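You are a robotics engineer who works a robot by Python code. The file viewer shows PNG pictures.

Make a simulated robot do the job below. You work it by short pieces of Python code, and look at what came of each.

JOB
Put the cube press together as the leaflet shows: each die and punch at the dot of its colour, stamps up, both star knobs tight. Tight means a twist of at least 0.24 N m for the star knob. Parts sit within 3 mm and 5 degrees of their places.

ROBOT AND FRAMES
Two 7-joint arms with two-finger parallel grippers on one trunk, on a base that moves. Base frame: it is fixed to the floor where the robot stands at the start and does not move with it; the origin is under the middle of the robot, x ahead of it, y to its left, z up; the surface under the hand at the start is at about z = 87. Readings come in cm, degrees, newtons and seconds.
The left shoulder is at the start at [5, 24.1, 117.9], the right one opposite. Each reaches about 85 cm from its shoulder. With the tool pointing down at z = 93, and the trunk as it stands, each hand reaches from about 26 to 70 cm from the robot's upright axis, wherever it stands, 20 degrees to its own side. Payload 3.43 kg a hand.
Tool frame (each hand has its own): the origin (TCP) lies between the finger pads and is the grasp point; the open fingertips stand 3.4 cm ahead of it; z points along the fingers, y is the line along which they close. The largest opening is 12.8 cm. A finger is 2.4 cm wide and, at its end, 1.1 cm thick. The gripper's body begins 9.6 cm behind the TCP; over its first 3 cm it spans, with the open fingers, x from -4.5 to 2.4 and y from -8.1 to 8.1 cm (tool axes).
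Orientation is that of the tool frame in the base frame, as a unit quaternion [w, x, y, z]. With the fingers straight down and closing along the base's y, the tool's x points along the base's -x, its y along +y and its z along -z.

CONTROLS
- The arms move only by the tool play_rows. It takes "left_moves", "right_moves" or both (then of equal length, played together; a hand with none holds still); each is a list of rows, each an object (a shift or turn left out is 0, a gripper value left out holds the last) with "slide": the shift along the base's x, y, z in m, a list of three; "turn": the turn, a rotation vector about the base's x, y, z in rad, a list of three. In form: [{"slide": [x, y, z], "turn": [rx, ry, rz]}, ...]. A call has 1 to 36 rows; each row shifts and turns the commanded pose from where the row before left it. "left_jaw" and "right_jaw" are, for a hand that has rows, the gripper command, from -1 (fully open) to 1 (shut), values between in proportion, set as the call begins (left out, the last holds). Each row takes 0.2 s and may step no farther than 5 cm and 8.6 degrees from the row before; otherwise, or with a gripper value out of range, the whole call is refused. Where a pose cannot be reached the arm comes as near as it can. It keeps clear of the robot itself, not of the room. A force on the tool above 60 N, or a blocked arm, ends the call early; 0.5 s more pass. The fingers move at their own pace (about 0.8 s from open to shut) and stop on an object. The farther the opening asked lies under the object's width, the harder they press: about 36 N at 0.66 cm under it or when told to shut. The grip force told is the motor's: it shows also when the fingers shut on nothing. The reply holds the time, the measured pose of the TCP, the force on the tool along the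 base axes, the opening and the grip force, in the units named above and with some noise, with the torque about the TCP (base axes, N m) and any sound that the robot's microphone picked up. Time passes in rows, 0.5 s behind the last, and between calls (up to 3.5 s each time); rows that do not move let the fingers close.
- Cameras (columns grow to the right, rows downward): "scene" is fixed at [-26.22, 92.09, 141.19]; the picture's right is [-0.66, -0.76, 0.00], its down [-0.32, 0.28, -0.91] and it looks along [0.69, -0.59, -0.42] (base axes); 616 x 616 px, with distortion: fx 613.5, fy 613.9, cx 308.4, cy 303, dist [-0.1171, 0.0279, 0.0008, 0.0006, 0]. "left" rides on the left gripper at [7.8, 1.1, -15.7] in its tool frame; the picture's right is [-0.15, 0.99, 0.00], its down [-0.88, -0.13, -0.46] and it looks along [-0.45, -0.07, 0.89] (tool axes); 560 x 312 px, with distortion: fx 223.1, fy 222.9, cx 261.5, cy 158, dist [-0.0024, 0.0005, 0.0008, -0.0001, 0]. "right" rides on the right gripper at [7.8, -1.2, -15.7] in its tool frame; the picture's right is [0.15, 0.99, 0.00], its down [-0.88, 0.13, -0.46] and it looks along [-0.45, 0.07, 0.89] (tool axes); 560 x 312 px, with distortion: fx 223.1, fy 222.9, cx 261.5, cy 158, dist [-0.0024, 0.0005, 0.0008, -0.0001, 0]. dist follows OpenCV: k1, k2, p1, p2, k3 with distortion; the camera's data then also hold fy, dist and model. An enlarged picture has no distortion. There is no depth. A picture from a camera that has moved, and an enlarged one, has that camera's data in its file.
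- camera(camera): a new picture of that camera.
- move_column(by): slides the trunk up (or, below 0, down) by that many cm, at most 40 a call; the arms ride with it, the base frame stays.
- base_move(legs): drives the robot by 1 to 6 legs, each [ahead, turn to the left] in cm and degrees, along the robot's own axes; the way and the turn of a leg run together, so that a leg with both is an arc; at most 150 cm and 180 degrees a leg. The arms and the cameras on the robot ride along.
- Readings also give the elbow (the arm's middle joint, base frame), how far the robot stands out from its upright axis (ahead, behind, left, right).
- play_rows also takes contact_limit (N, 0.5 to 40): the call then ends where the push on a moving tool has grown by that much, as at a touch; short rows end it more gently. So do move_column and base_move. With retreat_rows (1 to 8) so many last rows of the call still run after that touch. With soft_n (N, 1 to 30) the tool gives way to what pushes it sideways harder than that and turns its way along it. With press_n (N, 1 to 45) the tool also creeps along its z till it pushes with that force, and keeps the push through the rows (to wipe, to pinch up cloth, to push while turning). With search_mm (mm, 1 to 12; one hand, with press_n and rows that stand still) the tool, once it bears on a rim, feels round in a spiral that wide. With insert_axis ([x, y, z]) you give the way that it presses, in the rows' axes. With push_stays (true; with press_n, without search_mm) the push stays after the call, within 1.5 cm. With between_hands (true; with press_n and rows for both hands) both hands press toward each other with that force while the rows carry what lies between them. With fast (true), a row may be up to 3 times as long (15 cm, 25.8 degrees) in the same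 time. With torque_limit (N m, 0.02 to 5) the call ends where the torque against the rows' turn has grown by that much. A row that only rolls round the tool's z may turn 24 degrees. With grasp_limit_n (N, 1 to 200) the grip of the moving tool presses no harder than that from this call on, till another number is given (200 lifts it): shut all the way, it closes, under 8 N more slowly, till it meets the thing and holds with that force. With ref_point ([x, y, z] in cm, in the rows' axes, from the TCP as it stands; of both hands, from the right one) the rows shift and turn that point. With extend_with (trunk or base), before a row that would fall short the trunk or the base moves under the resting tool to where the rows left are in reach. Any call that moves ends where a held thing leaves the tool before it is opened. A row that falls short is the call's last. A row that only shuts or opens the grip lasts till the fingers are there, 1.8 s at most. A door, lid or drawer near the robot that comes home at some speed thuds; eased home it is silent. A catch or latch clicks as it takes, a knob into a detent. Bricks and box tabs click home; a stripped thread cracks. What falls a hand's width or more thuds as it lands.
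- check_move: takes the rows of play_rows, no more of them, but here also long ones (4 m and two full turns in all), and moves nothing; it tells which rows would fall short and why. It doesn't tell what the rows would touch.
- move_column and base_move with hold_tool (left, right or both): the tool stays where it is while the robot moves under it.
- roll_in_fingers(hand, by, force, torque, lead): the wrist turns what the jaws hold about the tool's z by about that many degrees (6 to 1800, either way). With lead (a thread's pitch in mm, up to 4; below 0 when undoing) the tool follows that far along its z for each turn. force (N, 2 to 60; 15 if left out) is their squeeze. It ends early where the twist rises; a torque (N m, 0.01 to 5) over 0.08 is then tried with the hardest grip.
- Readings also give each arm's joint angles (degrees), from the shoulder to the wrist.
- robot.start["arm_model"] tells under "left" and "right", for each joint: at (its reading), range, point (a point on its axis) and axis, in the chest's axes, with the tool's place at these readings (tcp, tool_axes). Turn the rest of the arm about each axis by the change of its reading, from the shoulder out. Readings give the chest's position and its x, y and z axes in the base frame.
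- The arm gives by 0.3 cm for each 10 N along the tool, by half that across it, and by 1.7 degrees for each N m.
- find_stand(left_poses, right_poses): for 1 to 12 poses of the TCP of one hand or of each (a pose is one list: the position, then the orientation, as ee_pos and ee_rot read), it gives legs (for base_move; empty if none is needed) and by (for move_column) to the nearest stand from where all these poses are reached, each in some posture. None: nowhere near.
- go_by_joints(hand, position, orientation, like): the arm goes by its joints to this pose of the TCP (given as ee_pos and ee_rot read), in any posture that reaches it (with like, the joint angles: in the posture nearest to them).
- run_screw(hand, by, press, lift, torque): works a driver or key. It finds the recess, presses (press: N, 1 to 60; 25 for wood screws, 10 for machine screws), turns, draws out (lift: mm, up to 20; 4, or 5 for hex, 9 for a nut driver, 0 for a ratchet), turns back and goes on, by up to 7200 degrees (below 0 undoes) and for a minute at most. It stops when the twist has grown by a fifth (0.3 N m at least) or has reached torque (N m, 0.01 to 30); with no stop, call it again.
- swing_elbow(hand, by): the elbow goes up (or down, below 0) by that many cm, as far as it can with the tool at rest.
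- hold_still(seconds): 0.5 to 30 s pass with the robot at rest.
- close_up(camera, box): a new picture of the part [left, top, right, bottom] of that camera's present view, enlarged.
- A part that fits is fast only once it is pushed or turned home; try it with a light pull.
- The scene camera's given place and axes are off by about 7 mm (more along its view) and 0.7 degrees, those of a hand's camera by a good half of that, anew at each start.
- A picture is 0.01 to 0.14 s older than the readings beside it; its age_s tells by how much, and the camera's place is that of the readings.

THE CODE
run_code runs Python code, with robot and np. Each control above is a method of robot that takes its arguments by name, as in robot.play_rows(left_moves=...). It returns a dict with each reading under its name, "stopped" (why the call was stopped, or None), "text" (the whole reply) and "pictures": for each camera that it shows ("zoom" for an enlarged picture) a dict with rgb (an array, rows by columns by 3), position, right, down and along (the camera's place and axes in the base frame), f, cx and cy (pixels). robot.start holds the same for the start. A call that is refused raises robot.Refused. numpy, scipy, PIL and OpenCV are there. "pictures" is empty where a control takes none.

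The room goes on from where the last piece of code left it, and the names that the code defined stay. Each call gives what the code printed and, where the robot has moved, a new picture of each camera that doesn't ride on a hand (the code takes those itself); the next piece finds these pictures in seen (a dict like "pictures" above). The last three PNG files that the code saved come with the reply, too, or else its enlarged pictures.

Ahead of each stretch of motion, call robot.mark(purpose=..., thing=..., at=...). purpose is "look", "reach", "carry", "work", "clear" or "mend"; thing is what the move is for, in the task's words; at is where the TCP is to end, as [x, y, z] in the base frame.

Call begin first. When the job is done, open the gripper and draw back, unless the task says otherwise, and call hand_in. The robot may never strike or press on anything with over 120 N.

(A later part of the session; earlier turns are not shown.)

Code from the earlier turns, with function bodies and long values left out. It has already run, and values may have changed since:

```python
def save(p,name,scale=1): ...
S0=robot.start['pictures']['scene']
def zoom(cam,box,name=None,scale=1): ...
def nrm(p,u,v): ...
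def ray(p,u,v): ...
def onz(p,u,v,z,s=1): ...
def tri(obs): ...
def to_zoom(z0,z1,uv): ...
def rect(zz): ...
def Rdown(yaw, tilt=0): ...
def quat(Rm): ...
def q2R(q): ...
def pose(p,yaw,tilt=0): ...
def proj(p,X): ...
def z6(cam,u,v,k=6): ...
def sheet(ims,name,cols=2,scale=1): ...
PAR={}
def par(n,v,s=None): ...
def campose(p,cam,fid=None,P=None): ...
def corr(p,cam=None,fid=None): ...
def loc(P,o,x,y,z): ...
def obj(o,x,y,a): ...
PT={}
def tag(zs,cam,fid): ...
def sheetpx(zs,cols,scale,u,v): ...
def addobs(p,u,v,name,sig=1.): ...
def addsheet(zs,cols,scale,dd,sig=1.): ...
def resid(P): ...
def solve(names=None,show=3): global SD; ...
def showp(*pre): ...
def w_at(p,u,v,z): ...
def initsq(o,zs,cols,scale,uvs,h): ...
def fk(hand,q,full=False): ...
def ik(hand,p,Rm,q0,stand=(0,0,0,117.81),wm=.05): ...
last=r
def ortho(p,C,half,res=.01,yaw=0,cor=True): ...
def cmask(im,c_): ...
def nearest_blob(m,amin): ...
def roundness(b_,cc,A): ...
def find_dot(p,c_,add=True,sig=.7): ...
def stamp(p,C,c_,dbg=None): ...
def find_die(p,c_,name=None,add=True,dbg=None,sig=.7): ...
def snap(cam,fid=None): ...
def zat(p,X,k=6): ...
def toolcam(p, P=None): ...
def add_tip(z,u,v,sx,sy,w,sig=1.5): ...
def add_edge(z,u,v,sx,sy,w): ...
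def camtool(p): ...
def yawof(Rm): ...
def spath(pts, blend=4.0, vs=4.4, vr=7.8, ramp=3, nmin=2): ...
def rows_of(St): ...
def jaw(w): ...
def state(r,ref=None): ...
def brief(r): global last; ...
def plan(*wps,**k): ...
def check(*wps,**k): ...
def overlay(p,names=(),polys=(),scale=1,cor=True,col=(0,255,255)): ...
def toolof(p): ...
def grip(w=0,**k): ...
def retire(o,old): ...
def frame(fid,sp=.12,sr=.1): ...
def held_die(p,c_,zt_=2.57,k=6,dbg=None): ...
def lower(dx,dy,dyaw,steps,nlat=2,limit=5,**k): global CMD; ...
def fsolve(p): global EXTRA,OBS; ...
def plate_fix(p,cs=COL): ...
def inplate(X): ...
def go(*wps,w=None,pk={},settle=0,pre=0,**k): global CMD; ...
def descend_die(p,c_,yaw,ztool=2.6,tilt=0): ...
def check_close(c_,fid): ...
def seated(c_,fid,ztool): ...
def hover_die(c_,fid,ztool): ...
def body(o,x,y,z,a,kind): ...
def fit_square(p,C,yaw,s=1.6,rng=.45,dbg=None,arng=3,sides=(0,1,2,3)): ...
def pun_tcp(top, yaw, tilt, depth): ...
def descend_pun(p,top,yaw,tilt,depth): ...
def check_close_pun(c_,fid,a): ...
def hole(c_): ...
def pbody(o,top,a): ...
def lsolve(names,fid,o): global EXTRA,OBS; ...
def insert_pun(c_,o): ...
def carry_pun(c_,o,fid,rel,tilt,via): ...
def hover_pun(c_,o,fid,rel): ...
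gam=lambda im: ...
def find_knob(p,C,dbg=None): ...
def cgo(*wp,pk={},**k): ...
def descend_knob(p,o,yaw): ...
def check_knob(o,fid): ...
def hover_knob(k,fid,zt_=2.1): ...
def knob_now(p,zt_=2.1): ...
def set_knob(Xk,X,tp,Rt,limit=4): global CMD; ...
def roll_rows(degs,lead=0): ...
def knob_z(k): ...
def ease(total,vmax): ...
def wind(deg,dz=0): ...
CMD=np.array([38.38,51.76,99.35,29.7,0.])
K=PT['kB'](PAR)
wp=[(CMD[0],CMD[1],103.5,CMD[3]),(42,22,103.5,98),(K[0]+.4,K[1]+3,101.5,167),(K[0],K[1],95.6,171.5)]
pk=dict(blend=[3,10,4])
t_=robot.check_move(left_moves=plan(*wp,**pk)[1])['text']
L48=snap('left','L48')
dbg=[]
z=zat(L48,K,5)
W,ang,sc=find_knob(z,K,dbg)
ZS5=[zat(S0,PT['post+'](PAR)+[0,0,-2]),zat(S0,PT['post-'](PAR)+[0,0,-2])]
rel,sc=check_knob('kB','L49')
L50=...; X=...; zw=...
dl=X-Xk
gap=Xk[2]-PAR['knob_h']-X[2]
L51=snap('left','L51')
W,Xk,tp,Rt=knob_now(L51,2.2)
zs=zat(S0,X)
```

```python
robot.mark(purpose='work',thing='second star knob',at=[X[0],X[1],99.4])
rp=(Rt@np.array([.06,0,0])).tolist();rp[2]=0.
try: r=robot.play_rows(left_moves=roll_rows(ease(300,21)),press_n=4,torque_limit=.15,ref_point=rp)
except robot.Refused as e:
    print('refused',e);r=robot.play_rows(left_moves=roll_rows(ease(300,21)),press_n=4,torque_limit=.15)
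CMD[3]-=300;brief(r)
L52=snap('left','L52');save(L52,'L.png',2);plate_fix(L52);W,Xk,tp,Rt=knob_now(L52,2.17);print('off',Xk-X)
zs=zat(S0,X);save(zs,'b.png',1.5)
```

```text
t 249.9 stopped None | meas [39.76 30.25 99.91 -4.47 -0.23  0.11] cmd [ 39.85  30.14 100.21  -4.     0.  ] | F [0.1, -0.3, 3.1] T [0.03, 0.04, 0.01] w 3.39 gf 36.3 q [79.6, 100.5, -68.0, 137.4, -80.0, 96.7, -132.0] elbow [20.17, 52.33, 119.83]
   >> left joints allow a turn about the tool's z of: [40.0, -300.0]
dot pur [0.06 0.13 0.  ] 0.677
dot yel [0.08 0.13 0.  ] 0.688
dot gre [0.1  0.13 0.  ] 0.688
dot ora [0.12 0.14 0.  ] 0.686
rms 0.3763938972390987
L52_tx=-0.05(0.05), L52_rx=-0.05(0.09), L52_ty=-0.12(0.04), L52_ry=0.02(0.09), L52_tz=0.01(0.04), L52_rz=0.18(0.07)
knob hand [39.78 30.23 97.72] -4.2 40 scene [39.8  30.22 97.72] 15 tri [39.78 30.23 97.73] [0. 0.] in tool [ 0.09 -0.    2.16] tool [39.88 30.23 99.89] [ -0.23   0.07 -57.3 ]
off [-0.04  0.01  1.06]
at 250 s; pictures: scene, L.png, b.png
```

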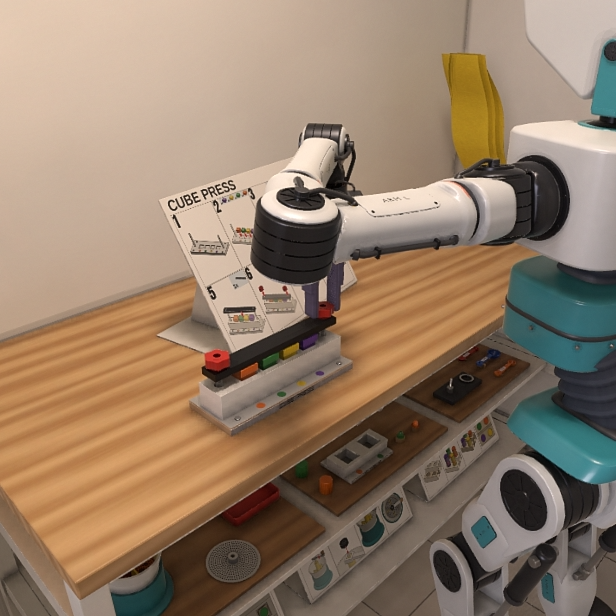

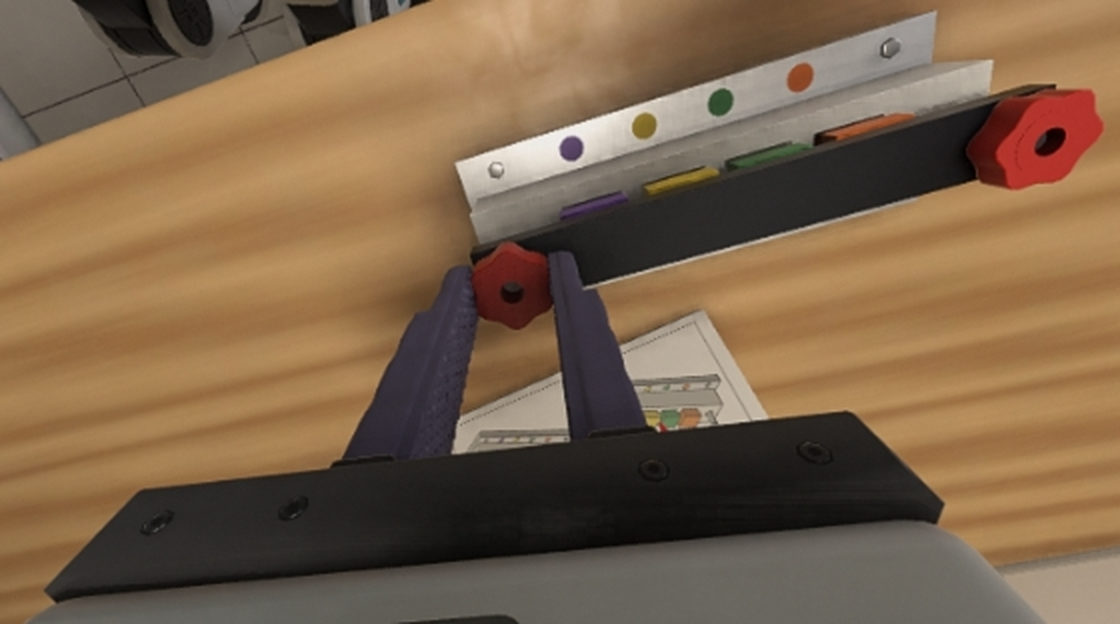

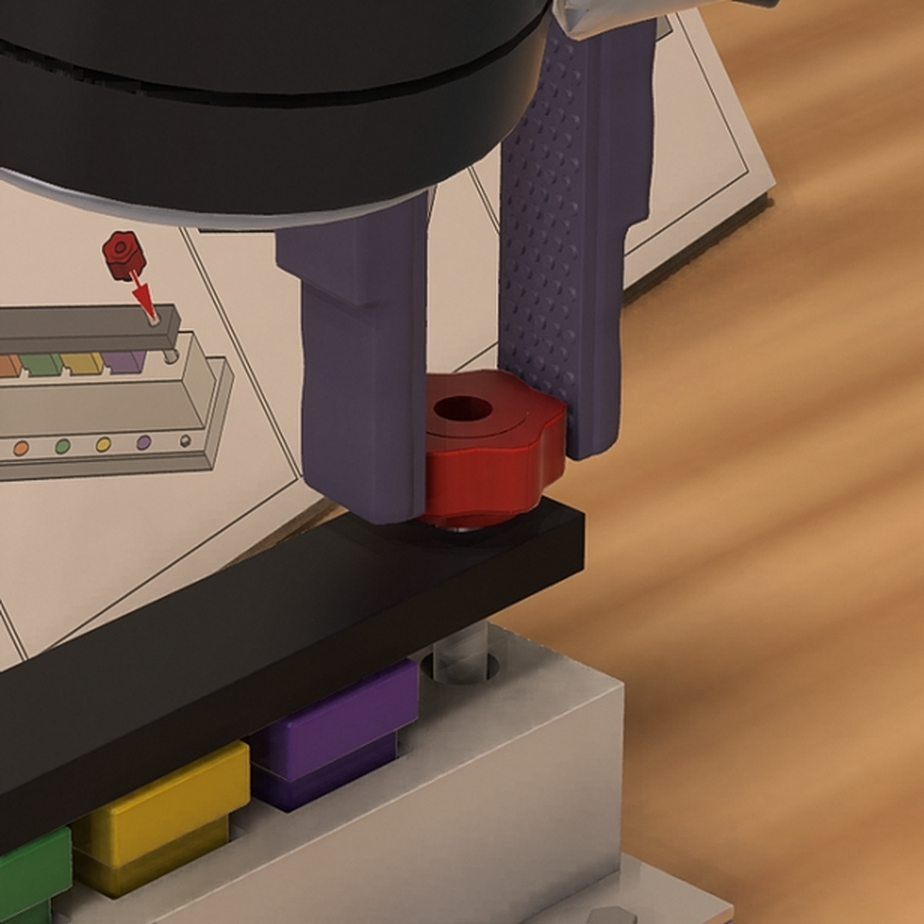

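```python
def wind(deg,shift=(0,0,0)):
    rw=roll_rows(ease(-deg,22));rw[0]['slide']=[float(s_)/100 for s_ in shift]
    r=robot.play_rows(left_moves=rw);CMD[3]+=deg;brief(r);return r
sh=[X[0]-tp[0],X[1]-tp[1],0];print(sh)
for i in range(3):
    grip(4.8);wind(300,sh if i==0 else (0,0,0));r=grip()
    assert 3.25<r['left_gripper_width']<3.5
    r=robot.play_rows(left_moves=roll_rows(ease(300,21)),press_n=3,torque_limit=.15);CMD[3]-=300;brief(r)
    print('knob top',knob_z('-'))
    if r['stopped']: CMD[3]=state(r,ref=CMD[3]+120)[3];break
L53=snap('left','L53');plate_fix(L53);W,Xk,tp,Rt=knob_now(L53,2.17)
ZS6=[zat(S0,PT['post+'](PAR)+[0,0,-2]),zat(S0,PT['post-'](PAR)+[0,0,-2])];sheet([gam(z_['rgb']) for z_ in ZS6],'b.png',2,1.5);save(zat(L53,Xk,3),'a.png',2)
```

```text
[np.float64(-0.05934938684729474), np.float64(-0.003324801734535754), 0]
t 250.7 stopped None | meas [39.63 30.24 99.81 -4.01 -0.23  0.11] cmd [ 39.85  30.14 100.21  -4.     0.  ] | F [0.7, 0.2, 0.2] T [-0.03, 0.02, -0.01] w 4.78 gf 0.0 q [79.3, 100.5, -68.3, 137.5, -80.3, 96.3, -131.6] elbow [20.17, 52.33, 119.83]
   >> left joints allow a turn about the tool's z of: [40.0, -300.0]
t 254.4 stopped None | meas [ 39.79  30.25  99.83 295.99  -0.34   0.33] cmd [ 39.85  30.14 100.21 296.     0.  ] | F [0.2, -0.5, 0.2] T [-0.02, 0.02, -0.01] w 4.78 gf 0.0 q [73.7, 101.2, -64.1, 138.2, -80.9, 94.4, 168.6] elbow [19.81, 52.59, 120.65]
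   >> left joints allow a turn about the tool's z of: [340.0, 0.0]
t 255.5 stopped None | meas [ 39.84  30.27  99.83 296.15  -0.3    0.49] cmd [ 39.85  30.14 100.21 296.     0.  ] | F [0.1, -0.3, 0.0] T [0.01, -0.02, 0.01] w 3.36 gf 36.2 q [73.7, 101.2, -64.1, 138.1, -81.0, 94.4, 168.6] elbow [19.81, 52.59, 120.65]
   >> left joints allow a turn about the tool's z of: [340.0, 0.0]
t 259.2 stopped None | meas [39.82 30.25 99.59 -4.36 -0.24  0.33] cmd [ 39.85  30.14 100.21  -4.     0.  ] | F [0.3, 0.2, 3.3] T [0.03, -0.02, 0.03] w 3.36 gf 36.2 q [67.6, 101.5, -59.0, 137.7, -80.5, 93.2, -132.2] elbow [19.99, 52.29, 121.26]
   >> left joints allow a turn about the tool's z of: [40.0, -300.0]
knob top (np.float64(97.57842974958548), np.float32(16.388645))
t 260.0 stopped None | meas [39.91 30.26 99.58 -4.13 -0.24  0.22] cmd [ 39.85  30.14 100.21  -4.     0.  ] | F [-0.4, 0.2, -0.1] T [-0.03, 0.03, -0.03] w 4.76 gf 0.0 q [67.5, 101.5, -59.2, 137.8, -80.6, 93.0, -131.9] elbow [19.99, 52.29, 121.26]
   >> left joints allow a turn about the tool's z of: [40.0, -300.0]
t 263.7 stopped None | meas [ 39.82  30.3   99.6  296.24  -0.08   0.35] cmd [ 39.85  30.14 100.21 296.     0.  ] | F [-0.9, -0.2, 0.6] T [-0.02, -0.01, 0.01] w 4.76 gf 0.0 q [59.9, 103.1, -52.2, 138.2, -79.8, 90.7, 168.2] elbow [19.82, 52.33, 122.59]
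   >> left joints allow a turn about the tool's z of: [340.0, 0.0]
t 264.8 stopped None | meas [ 39.8   30.13  99.56 295.99  -0.18   0.29] cmd [ 39.85  30.14 100.21 296.     0.  ] | F [0.5, 1.1, 0.8] T [0.01, 0.0, 0.0] w 3.37 gf 36.4 q [59.9, 103.1, -52.2, 138.1, -79.8, 90.7, 167.7] elbow [19.82, 52.33, 122.59]
   >> left joints allow a turn about the tool's z of: [340.0, 0.0]
t 268.5 stopped None | meas [39.88 30.25 99.4  -4.13  0.11  0.23] cmd [ 39.85  30.14 100.21  -4.     0.  ] | F [1.5, 1.7, 2.4] T [-0.04, 0.08, 0.0] w 3.37 gf 35.6 q [58.9, 103.0, -51.7, 137.9, -79.9, 90.5, -132.3] elbow [19.62, 52.49, 122.67]
   >> left joints allow a turn about the tool's z of: [40.0, -300.0]
knob top (np.float64(97.45690576558587), np.float32(15.565772))
t 269.1 stopped None | meas [39.81 30.19 99.29 -4.24 -0.13  0.34] cmd [ 39.85  30.14 100.21  -4.     0.  ] | F [0.3, 0.7, 0.1] T [0.0, -0.01, 0.04] w 4.79 gf 0.1 q [58.8, 103.0, -51.9, 138.1, -80.0, 90.3, -132.3] elbow [19.62, 52.49, 122.67]
   >> left joints allow a turn about the tool's z of: [40.0, -300.0]
t 272.8 stopped None | meas [ 39.75  30.23  99.36 295.99   0.01   0.41] cmd [ 39.85  30.14 100.21 296.     0.  ] | F [0.7, -0.2, 0.6] T [0.0, -0.01, 0.03] w 4.79 gf 0.1 q [50.6, 105.4, -45.4, 138.4, -79.3, 86.8, 167.1] elbow [19.3, 52.52, 124.04]
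   >> left joints allow a turn about the tool's z of: [340.0, 0.0]
t 274.0 stopped None | meas [ 39.79  30.25  99.37 295.99   0.01   0.41] cmd [ 39.85  30.14 100.21 296.     0.  ] | F [0.3, -0.9, 1.0] T [-0.02, 0.02, -0.02] w 3.38 gf 35.2 q [50.5, 105.4, -45.3, 138.4, -79.3, 86.8, 167.2] elbow [19.3, 52.52, 124.04]
   >> left joints allow a turn about the tool's z of: [340.0, 0.0]
t 277.7 stopped None | meas [39.86 30.37 99.24 -4.01 -0.24  0.34] cmd [ 39.85  30.14 100.21  -4.     0.  ] | F [-0.1, -0.1, 3.7] T [0.0, 0.02, 0.04] w 3.37 gf 36.0 q [53.4, 103.9, -47.9, 137.9, -79.8, 88.6, -132.6] elbow [19.57, 52.6, 123.45]
   >> left joints allow a turn about the tool's z of: [40.0, -310.0]
knob top (np.float64(97.33820590149568), np.float32(16.487404))
dot pur [-0.08  0.11  0.  ] 0.679
dot yel [-0.07  0.12  0.  ] 0.689
dot gre [-0.06  0.14  0.  ] 0.69
dot ora [-0.05  0.15  0.  ] 0.689
rms 0.29516772295977456
L53_tx=0.07(0.05), L53_rx=-0.05(0.09), L53_ty=-0.09(0.04), L53_ry=-0.02(0.09), L53_tz=-0.06(0.04), L53_rz=0.07(0.06)
knob hand [39.91 30.2  97.08] -5.0 44 scene [40.2  29.86 97.08] 17 tri [39.79 30.23 97.35] [0. 0.] in tool [ 0.09 -0.    1.91] tool [39.9  30.21 99.25] [ -0.32   0.39 -57.3 ]
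at 278 s; pictures: scene, b.png, a.png
```

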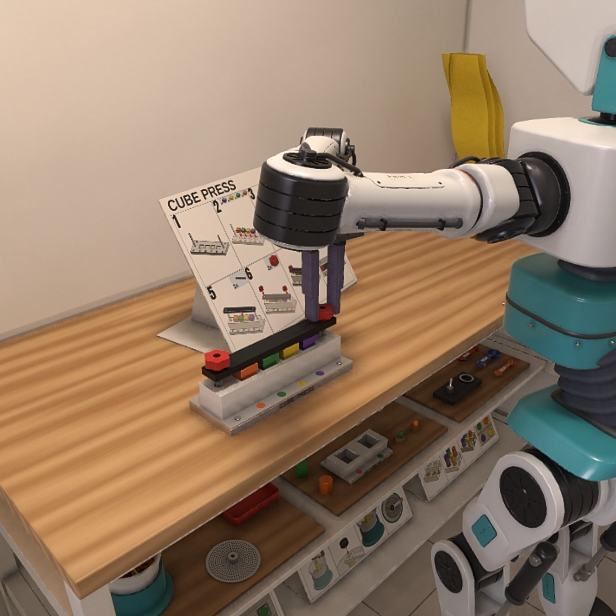

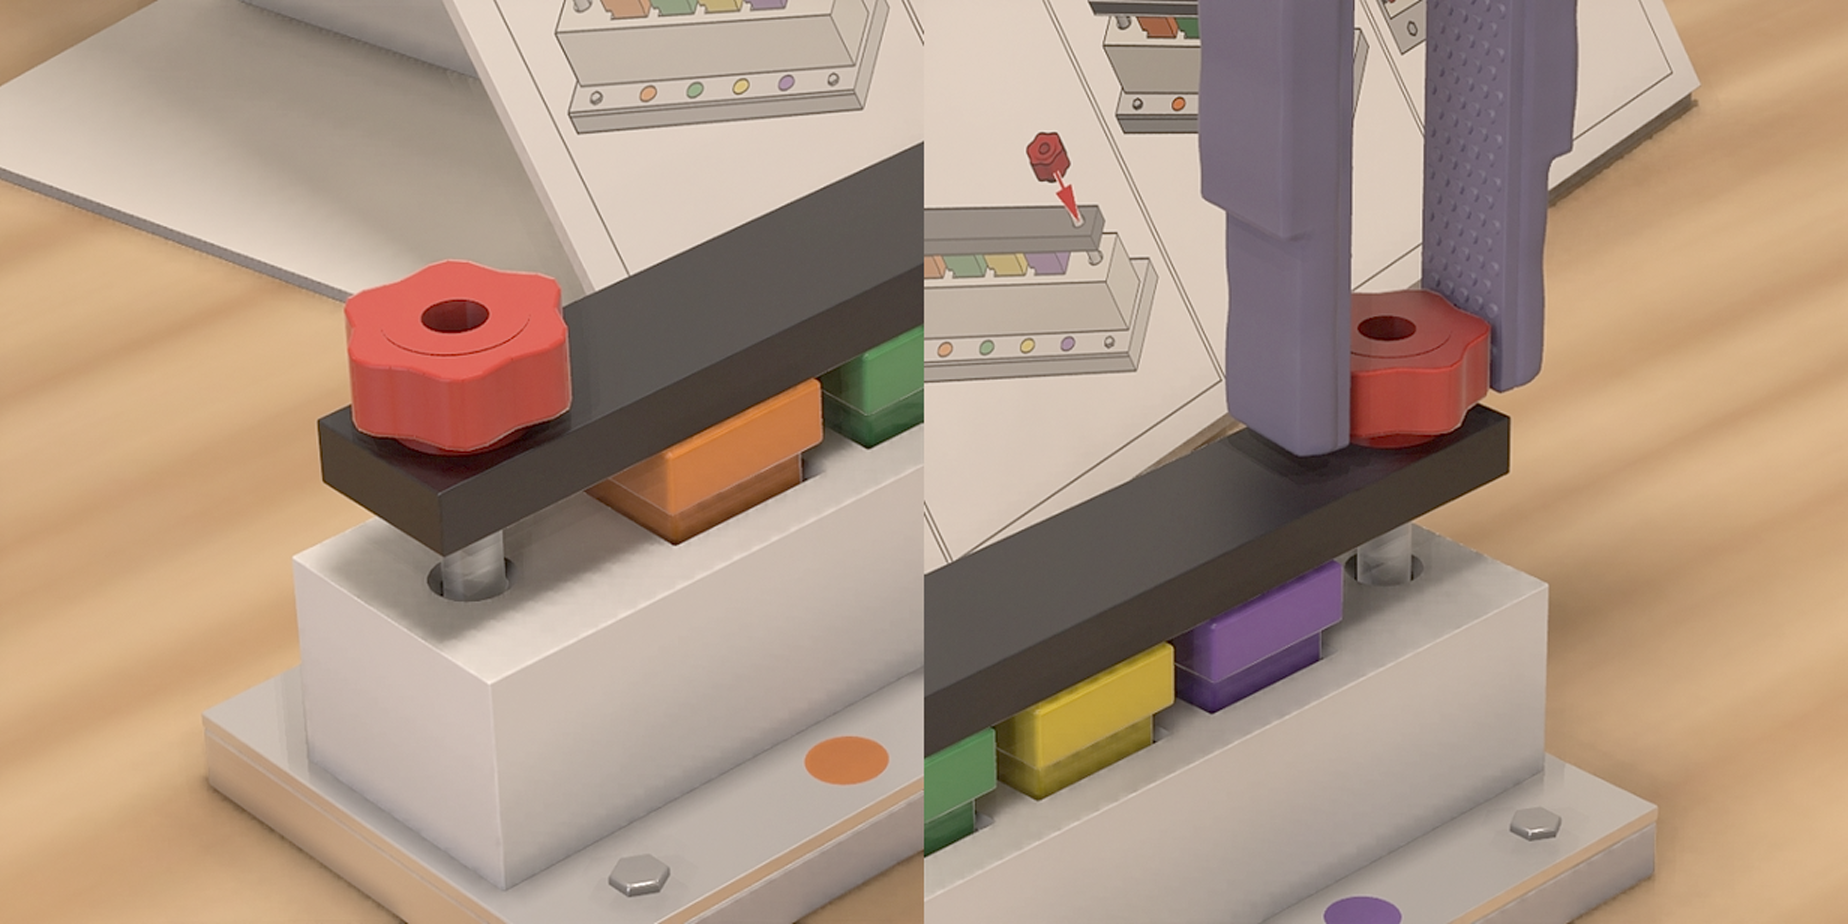

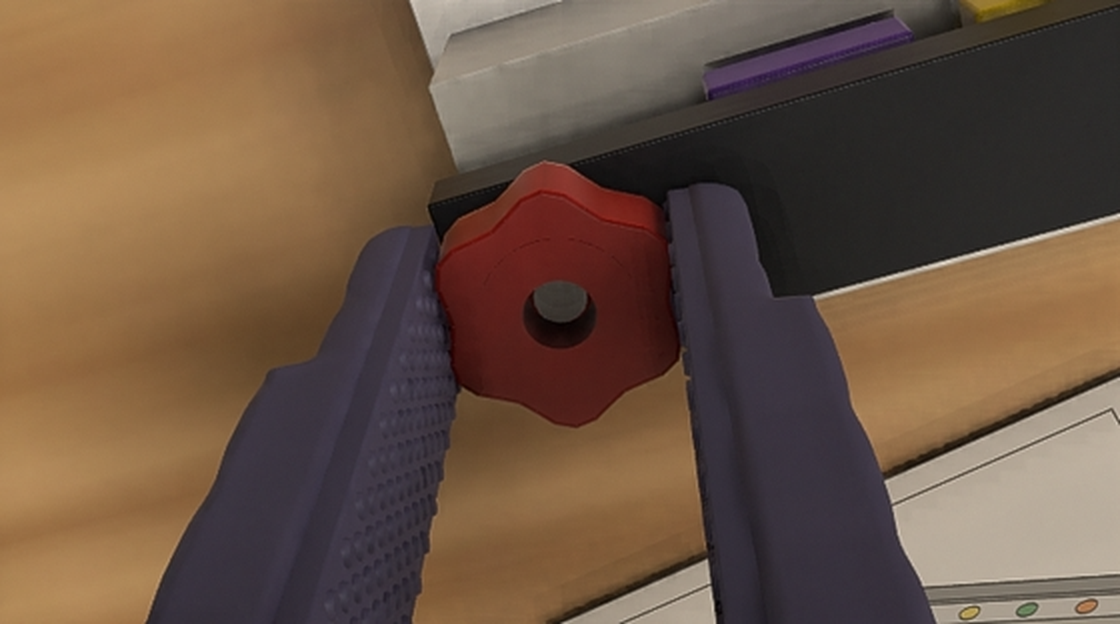

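```python
grip(4.8);wind(300,(-.05,0,.15));r=grip();assert 3.25<r['left_gripper_width']<3.5
y0=state(r)[3]
r=robot.play_rows(left_moves=roll_rows([6,10,12,12,12,12,12,12,10,10]+[8]*12+[6]*14),torque_limit=.11);CMD[3]=state(r,ref=CMD[3]-150)[3];brief(r);print('turned',y0-CMD[3])
print('knob top',knob_z('-'),knob_z('+'))
ZS6=[zat(S0,PT['post+'](PAR)+[0,0,-2]),zat(S0,PT['post-'](PAR)+[0,0,-2])];sheet([gam(z_['rgb']) for z_ in ZS6],'b.png',2,1.5)
```

```text
t 278.5 stopped None | meas [39.89 30.18 99.1  -4.24 -0.24  0.34] cmd [ 39.85  30.14 100.21  -4.     0.  ] | F [0.2, -0.2, -0.5] T [0.03, -0.03, 0.0] w 4.78 gf 0.0 q [53.4, 103.9, -48.0, 137.9, -80.0, 88.4, -132.7] elbow [19.57, 52.6, 123.45]
   >> left joints allow a turn about the tool's z of: [40.0, -310.0]
t 282.2 stopped None | meas [ 39.77  30.22  99.47 295.99  -0.12   0.19] cmd [ 39.85  30.14 100.21 296.     0.  ] | F [-0.3, 1.0, -0.2] T [-0.02, 0.01, 0.04] w 4.78 gf 0.1 q [39.7, 109.0, -36.7, 138.4, -77.2, 82.3, 166.3] elbow [19.01, 51.9, 126.84]
   >> left joints allow a turn about the tool's z of: [340.0, -20.0]
t 283.0 stopped None | meas [ 39.97  30.2   99.54 296.24  -0.14   0.45] cmd [ 39.85  30.14 100.21 296.     0.  ] | F [3.3, 0.7, 0.7] T [0.0, 0.1, 0.03] w 3.35 gf 36.1 q [39.7, 109.1, -36.8, 138.4, -77.4, 82.1, 166.4] elbow [19.27, 52.05, 126.84]
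   >> left joints allow a turn about the tool's z of: [340.0, -20.0]
t 287.7 stopped stopped in row 12 (left hand): the torque grew by the amount asked; the commanded pose is now the measured one | meas [ 39.97  30.24  99.49 182.52  -0.22   0.35] cmd [ 39.85  30.14 100.21 182.52   0.  ] | F [1.1, 0.1, 0.4] T [-0.02, -0.02, -0.1] w 3.35 gf 36.0 q [46.4, 107.2, -42.8, 138.1, -78.4, 84.1, 52.6] elbow [18.84, 52.1, 125.5]
   >> left joints allow a turn about the tool's z of: [220.0, -120.0] | stopped in row 12 (left hand): the torque grew by the amount asked; the commanded pose is now the measured one
turned 113.7238649135088
knob top (np.float64(97.28851133843257), np.float32(11.404512)) (np.float64(97.25854288957507), np.float32(75.0213))
at 288 s; pictures: scene, b.png
```

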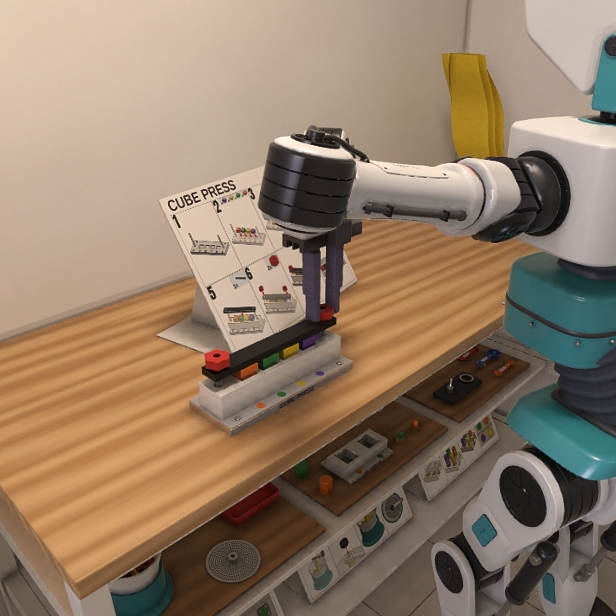

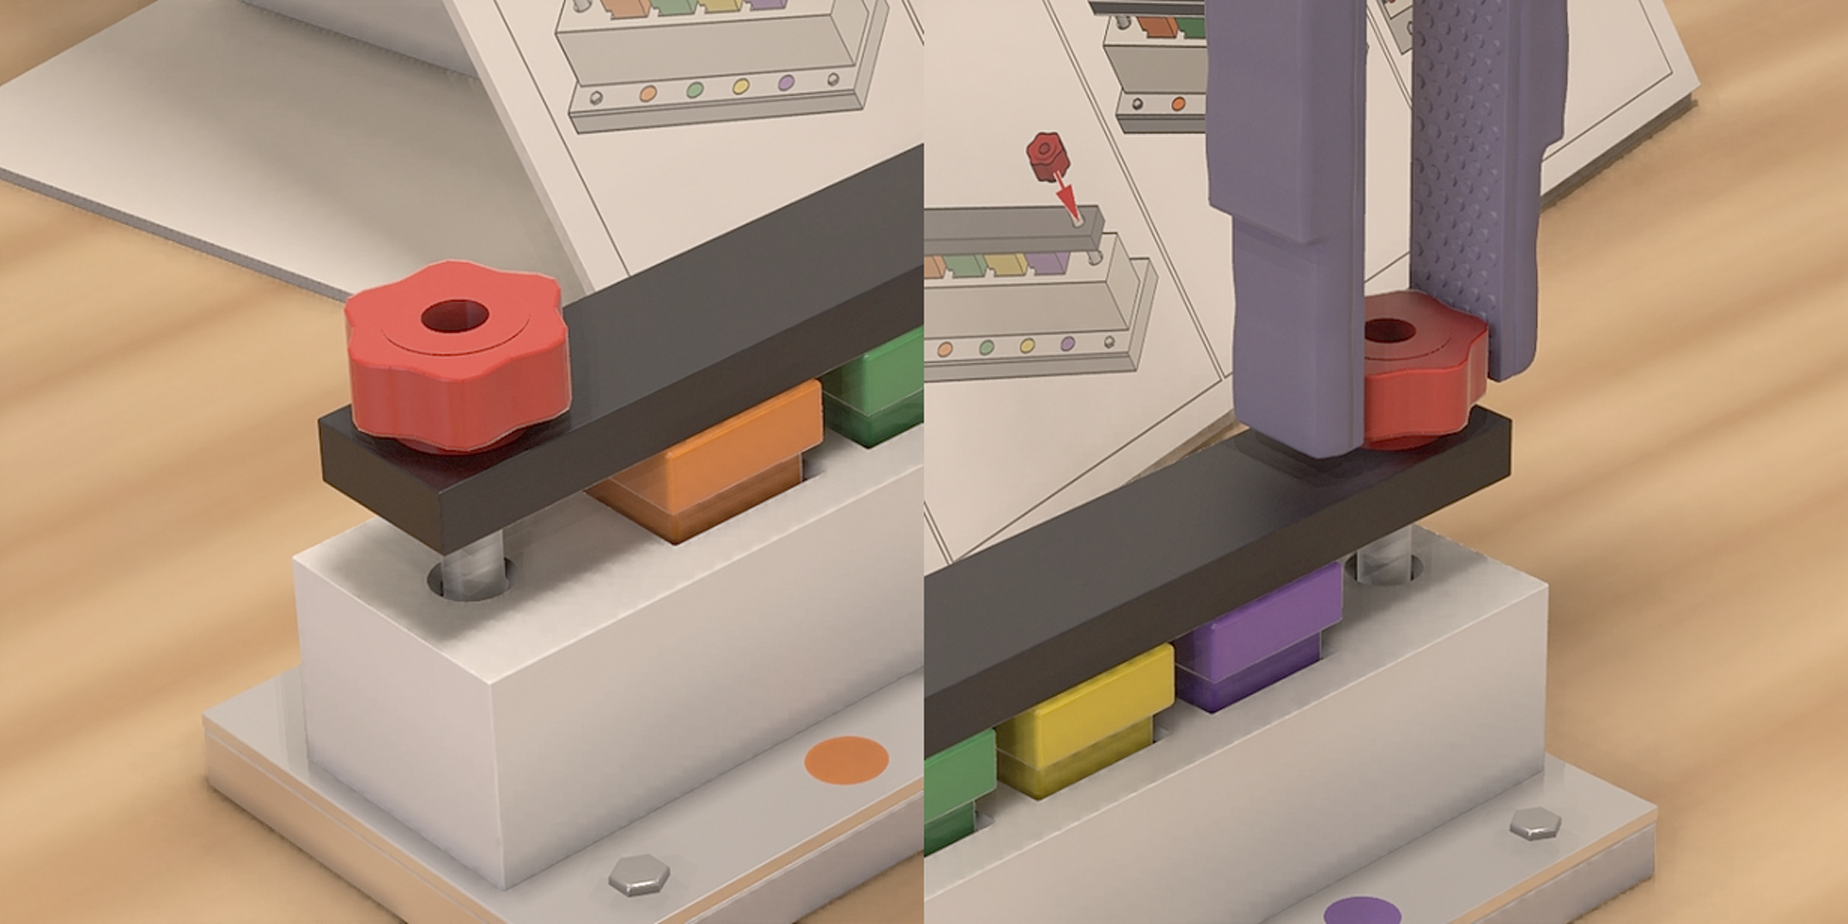

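```python
import inspect
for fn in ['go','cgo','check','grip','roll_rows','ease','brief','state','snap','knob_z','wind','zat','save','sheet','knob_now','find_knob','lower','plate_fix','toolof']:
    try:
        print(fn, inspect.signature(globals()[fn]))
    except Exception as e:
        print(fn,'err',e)
print(CMD)
print(roll_rows([2,3]))
import dis
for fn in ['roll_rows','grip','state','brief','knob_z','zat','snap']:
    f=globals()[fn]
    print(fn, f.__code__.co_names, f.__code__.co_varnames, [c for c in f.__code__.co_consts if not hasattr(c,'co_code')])
```

```text
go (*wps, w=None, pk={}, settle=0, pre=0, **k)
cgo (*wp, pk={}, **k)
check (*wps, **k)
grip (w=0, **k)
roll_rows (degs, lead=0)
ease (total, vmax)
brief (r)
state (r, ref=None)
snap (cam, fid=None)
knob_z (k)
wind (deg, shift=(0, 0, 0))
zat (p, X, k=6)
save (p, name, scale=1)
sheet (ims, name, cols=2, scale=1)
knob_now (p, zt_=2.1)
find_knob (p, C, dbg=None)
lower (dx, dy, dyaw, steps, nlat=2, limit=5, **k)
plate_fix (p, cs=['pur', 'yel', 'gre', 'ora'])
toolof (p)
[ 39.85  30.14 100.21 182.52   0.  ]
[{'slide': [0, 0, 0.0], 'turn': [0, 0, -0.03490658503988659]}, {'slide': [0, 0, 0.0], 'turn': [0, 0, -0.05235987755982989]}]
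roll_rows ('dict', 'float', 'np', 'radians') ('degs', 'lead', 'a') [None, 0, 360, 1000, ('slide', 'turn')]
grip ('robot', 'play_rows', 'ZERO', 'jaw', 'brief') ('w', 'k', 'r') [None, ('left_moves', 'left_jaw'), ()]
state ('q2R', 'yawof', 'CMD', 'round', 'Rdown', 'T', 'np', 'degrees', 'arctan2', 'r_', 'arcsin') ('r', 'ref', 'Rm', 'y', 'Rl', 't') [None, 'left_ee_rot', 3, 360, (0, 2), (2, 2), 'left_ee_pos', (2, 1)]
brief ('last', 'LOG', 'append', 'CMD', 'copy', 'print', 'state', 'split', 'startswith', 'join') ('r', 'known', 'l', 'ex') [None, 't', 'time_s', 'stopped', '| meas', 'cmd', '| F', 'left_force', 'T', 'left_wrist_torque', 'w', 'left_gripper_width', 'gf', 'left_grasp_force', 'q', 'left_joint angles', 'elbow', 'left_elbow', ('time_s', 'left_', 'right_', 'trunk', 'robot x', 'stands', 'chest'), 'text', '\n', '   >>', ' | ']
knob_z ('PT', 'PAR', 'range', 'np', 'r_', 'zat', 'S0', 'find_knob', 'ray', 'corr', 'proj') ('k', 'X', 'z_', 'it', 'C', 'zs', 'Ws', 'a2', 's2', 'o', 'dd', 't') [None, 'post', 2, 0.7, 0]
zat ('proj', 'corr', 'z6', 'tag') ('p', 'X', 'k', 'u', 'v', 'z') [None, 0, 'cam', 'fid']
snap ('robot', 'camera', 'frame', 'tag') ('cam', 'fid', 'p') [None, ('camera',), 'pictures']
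at 288 s; pictures: none, as the robot has not moved
```

```python
CMD[:3]=[39.87,30.23,99.49]
robot.mark(purpose='work',thing='star knob',at=[39.87,30.23,99.49])
r=robot.play_rows(left_moves=roll_rows([1.0,1.5]+[2.0]*16),torque_limit=0.25)
brief(r); print(r['text'][:1500])
p=snap('left','L54'); save(p,'L54.png',2)
```

```text
t 292.0 stopped None | meas [ 39.87  30.27  99.48 148.42  -0.24   0.41] cmd [ 39.87  30.23  99.49 182.52   0.  ] | F [2.9, -2.0, 0.0] T [0.28, -0.06, 0.2] w 3.35 gf 36.1 q [47.3, 106.9, -43.5, 138.0, -78.4, 84.5, 18.4] elbow [19.12, 52.38, 124.95]
   >> left joints allow a turn about the tool's z of: [190.0, -170.0]
time_s: 292.0
left_ee_pos: [39.87, 30.27, 99.48]
left_ee_rot: [0.004, 0.962, -0.272, 0.001]
left_force: [2.9, -2.0, 0.0]
left_wrist_torque: [0.28, -0.06, 0.2]
left_gripper_width: 3.35
left_grasp_force: 36.1
left_joint angles: [47.3, 106.9, -43.5, 138.0, -78.4, 84.5, 18.4]
left_elbow: [19.12, 52.38, 124.95]
right_ee_pos: [25.15, -50.97, 110.2]
right_ee_rot: [0.0, 0.127, 0.992, 0.001]
right_force: [-0.4, 0.3, 0.1]
right_wrist_torque: [-0.03, 0.02, 0.03]
right_gripper_width: 12.8
right_grasp_force: 0.0
right_joint angles: [131.2, 88.1, -103.1, 113.2, -76.8, 115.0, -152.1]
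right_elbow: [-1.43, -55.41, 120.66]
left joints allow a turn about the tool's z of: [190.0, -170.0]
trunk travel left (down, up): [-36.2, 4.0]
robot x, y, heading: [5.27, -0.06, -14.6]
stands out: [37.0, 28.0, 61.1, 60.9]
chest position: [5.03, -0.15, 118.96]
chest axes: [[0.9678, -0.2517, -0.0004], [0.2517, 0.9678, 0.0], [0.0004, -0.0001, 1.0]]
at 292 s; pictures: scene, L54.png
```

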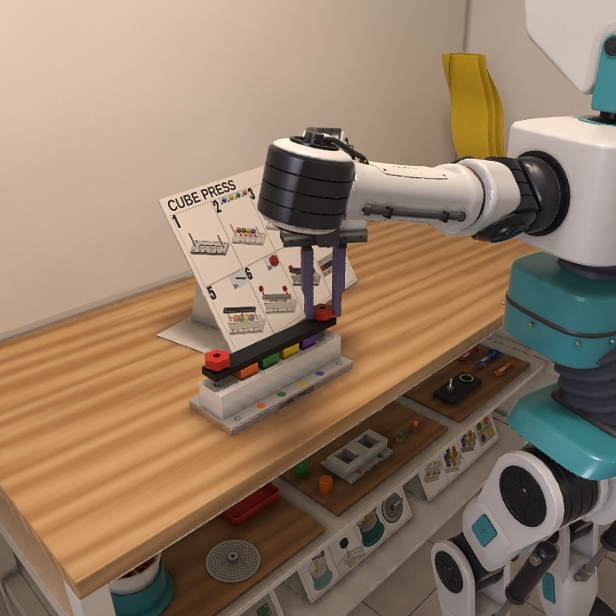

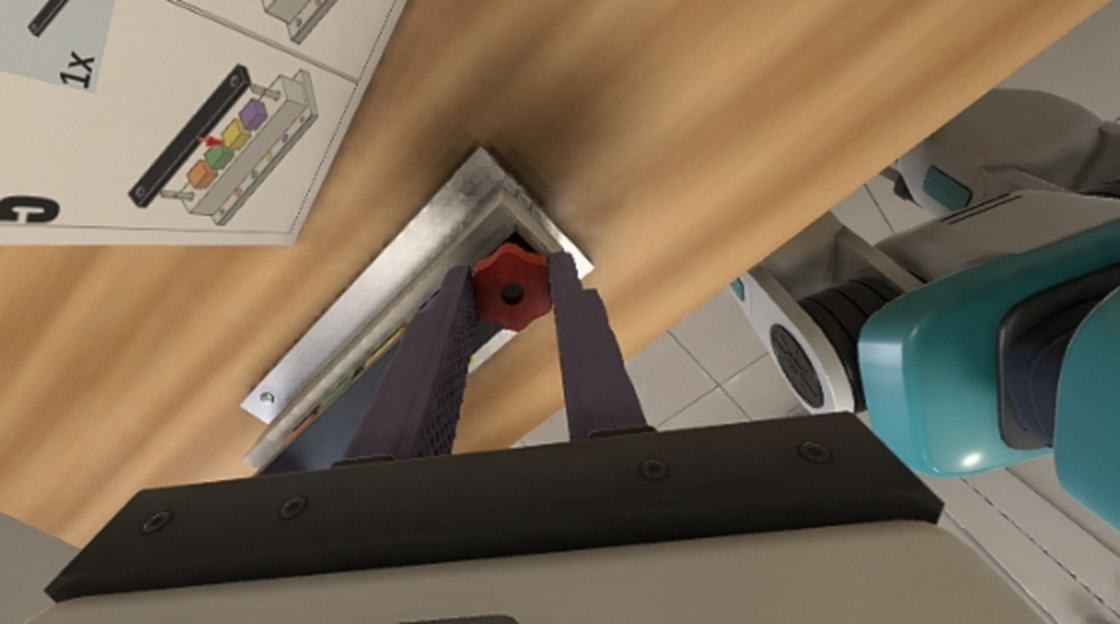

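```python
print([k for k in PT.keys()][:60])
print(PAR['pl'] if 'pl' in PAR else list(PAR.keys())[:40])
ims=[]
for nm,X in [('post+',loc(PAR,'pl',0,0,0))]:
    pass
Xp=PT['post+'](PAR); Xm=PT['post-'](PAR)
print(Xp,Xm)
z=robot.close_up(camera='scene',box=[180,280,380,450])['pictures']['zoom']
save(z,'z_all.png',1)
```

```text
['dot_pur', 'pk_pur', 'dot_yel', 'pk_yel', 'dot_gre', 'pk_gre', 'dot_ora', 'pk_ora', 'pl++', 'plb++', 'B++', 'pk_pur++', 'dpur++', 'ppur++', 'pbpur++', 'pk_yel++', 'dyel++', 'pyel++', 'pbyel++', 'pk_gre++', 'dgre++', 'pgre++', 'pbgre++', 'pk_ora++', 'dora++', 'pora++', 'pbora++', 'bar++', 'barb++', 'blk++', 'blkb++', 'pl+-', 'plb+-', 'B+-', 'pk_pur+-', 'dpur+-', 'ppur+-', 'pbpur+-', 'pk_yel+-', 'dyel+-', 'pyel+-', 'pbyel+-', 'pk_gre+-', 'dgre+-', 'pgre+-', 'pbgre+-', 'pk_ora+-', 'dora+-', 'pora+-', 'pbora+-', 'bar+-', 'barb+-', 'blk+-', 'blkb+-', 'pl-+', 'plb-+', 'B-+', 'pk_pur-+', 'dpur-+', 'ppur-+']
['scene_tx', 'scene_rx', 'scene_ty', 'scene_ry', 'scene_tz', 'scene_rz', 'left_tx', 'left_rx', 'left_ty', 'left_ry', 'left_tz', 'left_rz', 'right_tx', 'right_rx', 'right_ty', 'right_ry', 'right_tz', 'right_rz', 'zt', 'pl_x', 'pl_y', 'pl_a', 'pl_h', 'pl_l', 'pl_w', 'dot_x', 'pitch', 'bolt_x', 'bolt_y', 'bolt_h', 'post_y', 'post_h', 'pock', 'die_s', 'die_h', 'pun_s', 'pun_h', 'knob_h', 'bar_h', 'bar_w']
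[38.34 51.76 96.67] [39.82 30.22 96.67]
at 292 s; pictures: z_all.png
```

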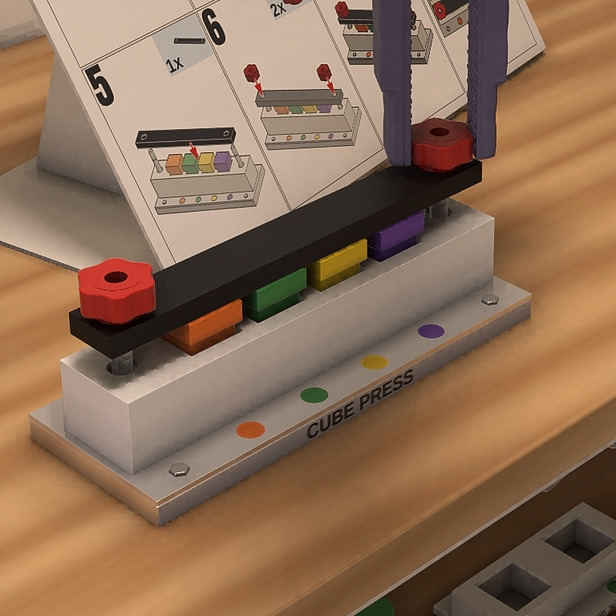

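```python
CMD[3]=148.0
r=robot.play_rows(left_moves=roll_rows([1.0,1.5]+[2.0]*13+[1.5,1.0]),torque_limit=0.2)
brief(r)
p=snap('left','L55'); save(p,'L55.png',2)
```

```text
t 296.0 stopped None | meas [ 39.88  30.26  99.46 117.74  -0.12   0.2 ] cmd [ 39.87  30.23  99.49 148.     0.  ] | F [-1.4, -0.8, -0.1] T [0.12, -0.36, 0.29] w 3.35 gf 35.4 q [47.8, 106.1, -43.8, 137.8, -78.7, 85.4, -12.0] elbow [19.24, 52.25, 125.1]
   >> left joints allow a turn about the tool's z of: [160.0, -200.0]
at 296 s; pictures: scene, L55.png
```

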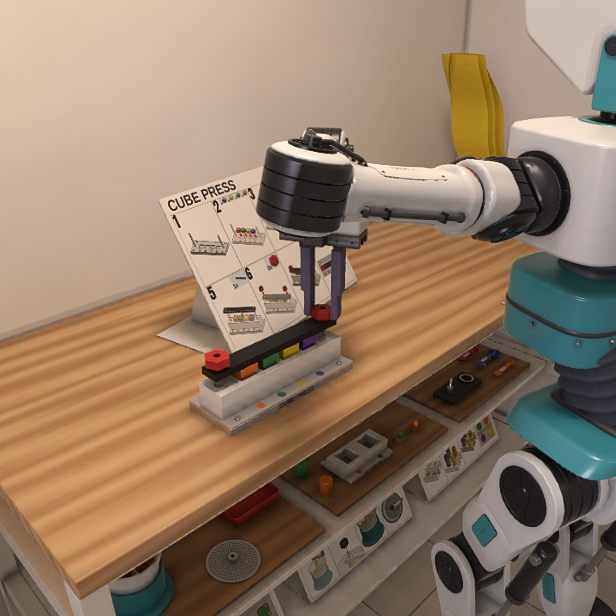

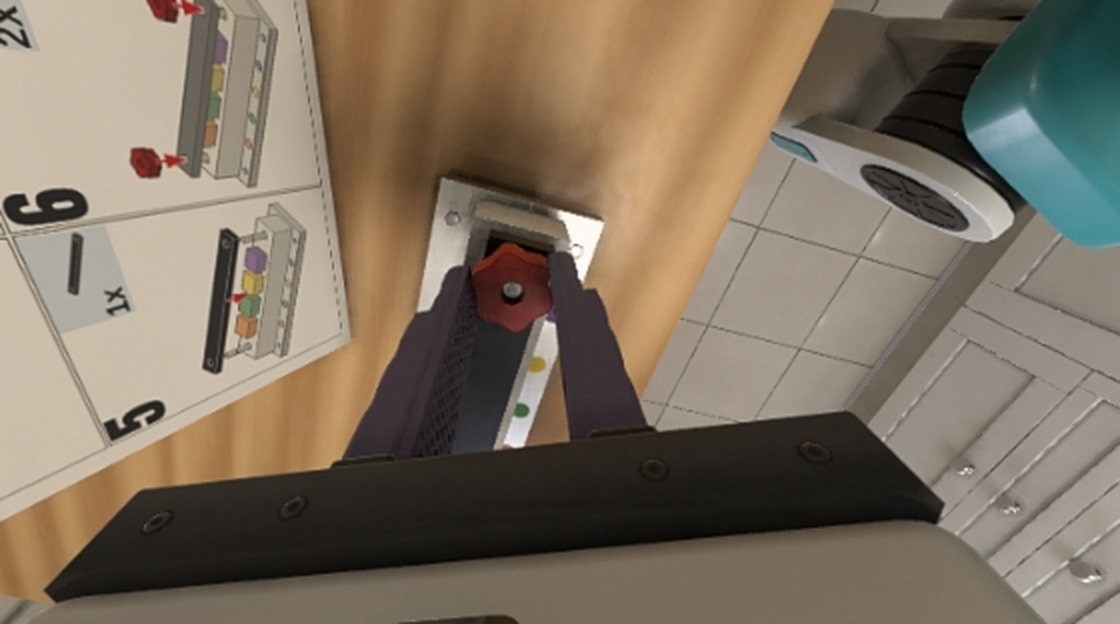

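```python
CMD[3]=117.5
r=robot.play_rows(left_moves=roll_rows([1.0,1.5]+[2.0]*10+[1.5,1.0,0,0,0]),torque_limit=0.18)
brief(r)
p=snap('left','L56')
Xp=PT['post+'](PAR); Xm=PT['post-'](PAR)
a=zat(S0,Xp+np.array([0,-1,-1.0]),6); b=zat(S0,Xm+np.array([0,1,-1.0]),6)
sheet([a,b],'z2.png',2)
```

```text
t 301.8 stopped None | meas [39.88 30.28 99.46 92.59 -0.24  0.25] cmd [ 39.87  30.23  99.49 117.5    0.  ] | F [1.1, -0.5, 0.2] T [0.09, 0.16, 0.19] w 3.36 gf 35.9 q [48.4, 106.1, -44.3, 137.8, -78.7, 85.5, -37.2] elbow [19.45, 52.26, 124.53]
   >> left joints allow a turn about the tool's z of: [130.0, -210.0]
at 302 s; pictures: scene, z2.png
```

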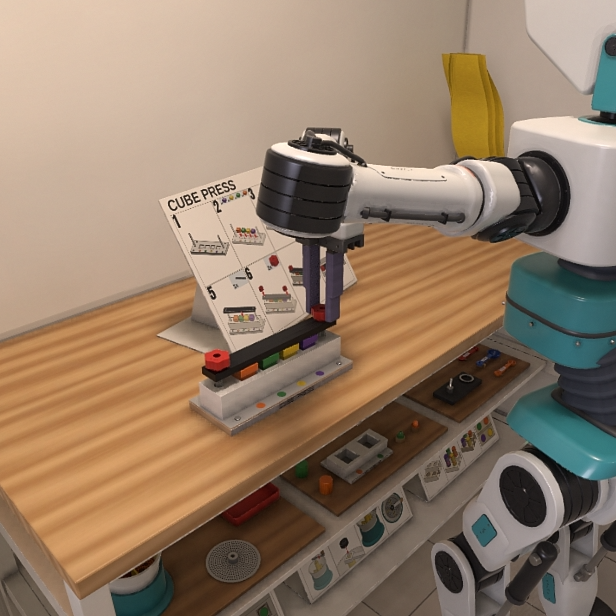

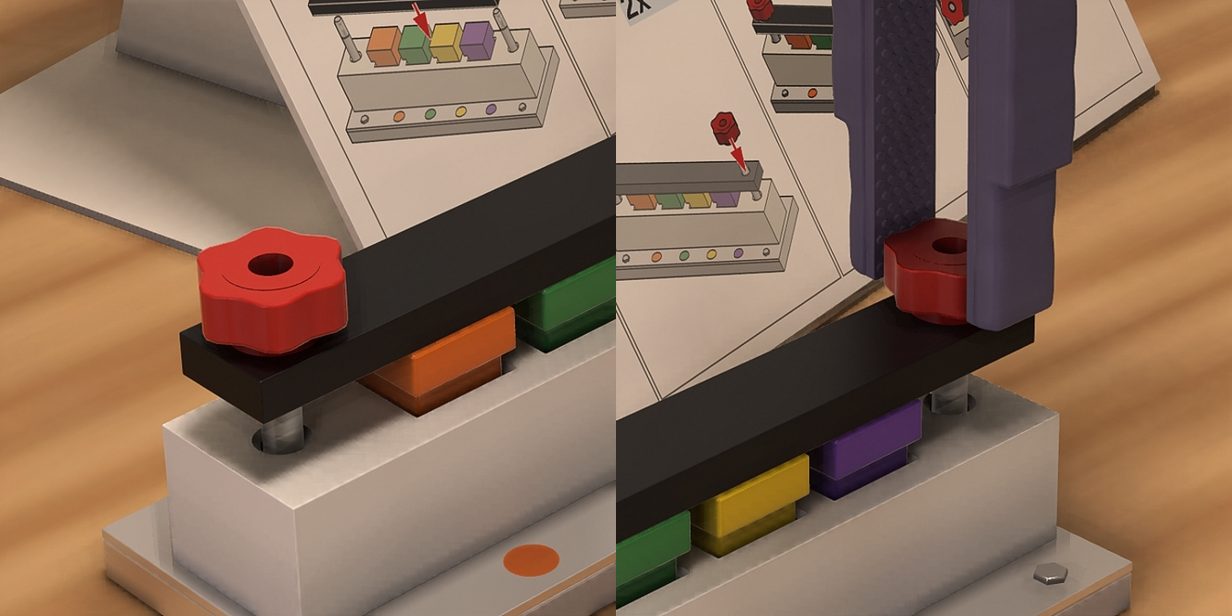

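```python
CMD[3]=92.5
r0=robot.hold_still(seconds=0.5); brief(r0)
T0=r0['left_wrist_torque'][2]
lim=float(np.clip(0.42-T0,0.1,0.42)); print('lim',lim)
r=robot.play_rows(left_moves=roll_rows([1.0,2.0]+[2.5]*32+[1.5,1.0]),torque_limit=lim)
brief(r)
p=snap('left','L57'); save(p,'L57.png',2)
```

```text
t 302.3 stopped None | meas [39.88 30.28 99.46 92.43 -0.24  0.25] cmd [39.87 30.23 99.49 92.5   0.  ] | F [0.5, -0.7, 0.6] T [0.12, 0.19, 0.15] w 3.36 gf 36.3 q [48.4, 106.1, -44.3, 137.8, -78.7, 85.5, -37.3] elbow [19.43, 52.32, 124.79]
lim 0.27
t 305.4 stopped stopped in row 9 (left hand): the torque grew by the amount asked; the commanded pose is now the measured one | meas [39.91 30.31 99.49 74.89 -0.27  0.21] cmd [39.87 30.23 99.49 92.5   0.  ] | F [-1.6, 0.2, 0.3] T [-0.09, -0.58, -0.21] w 3.31 gf 35.8 q [50.5, 105.3, -45.9, 137.6, -79.0, 86.7, -54.7] elbow [19.2, 52.51, 124.28]
   >> left joints allow a turn about the tool's z of: [110.0, -230.0] | stopped in row 9 (left hand): the torque grew by the amount asked; the commanded pose is now the measured one
at 305 s; pictures: scene, L57.png
```

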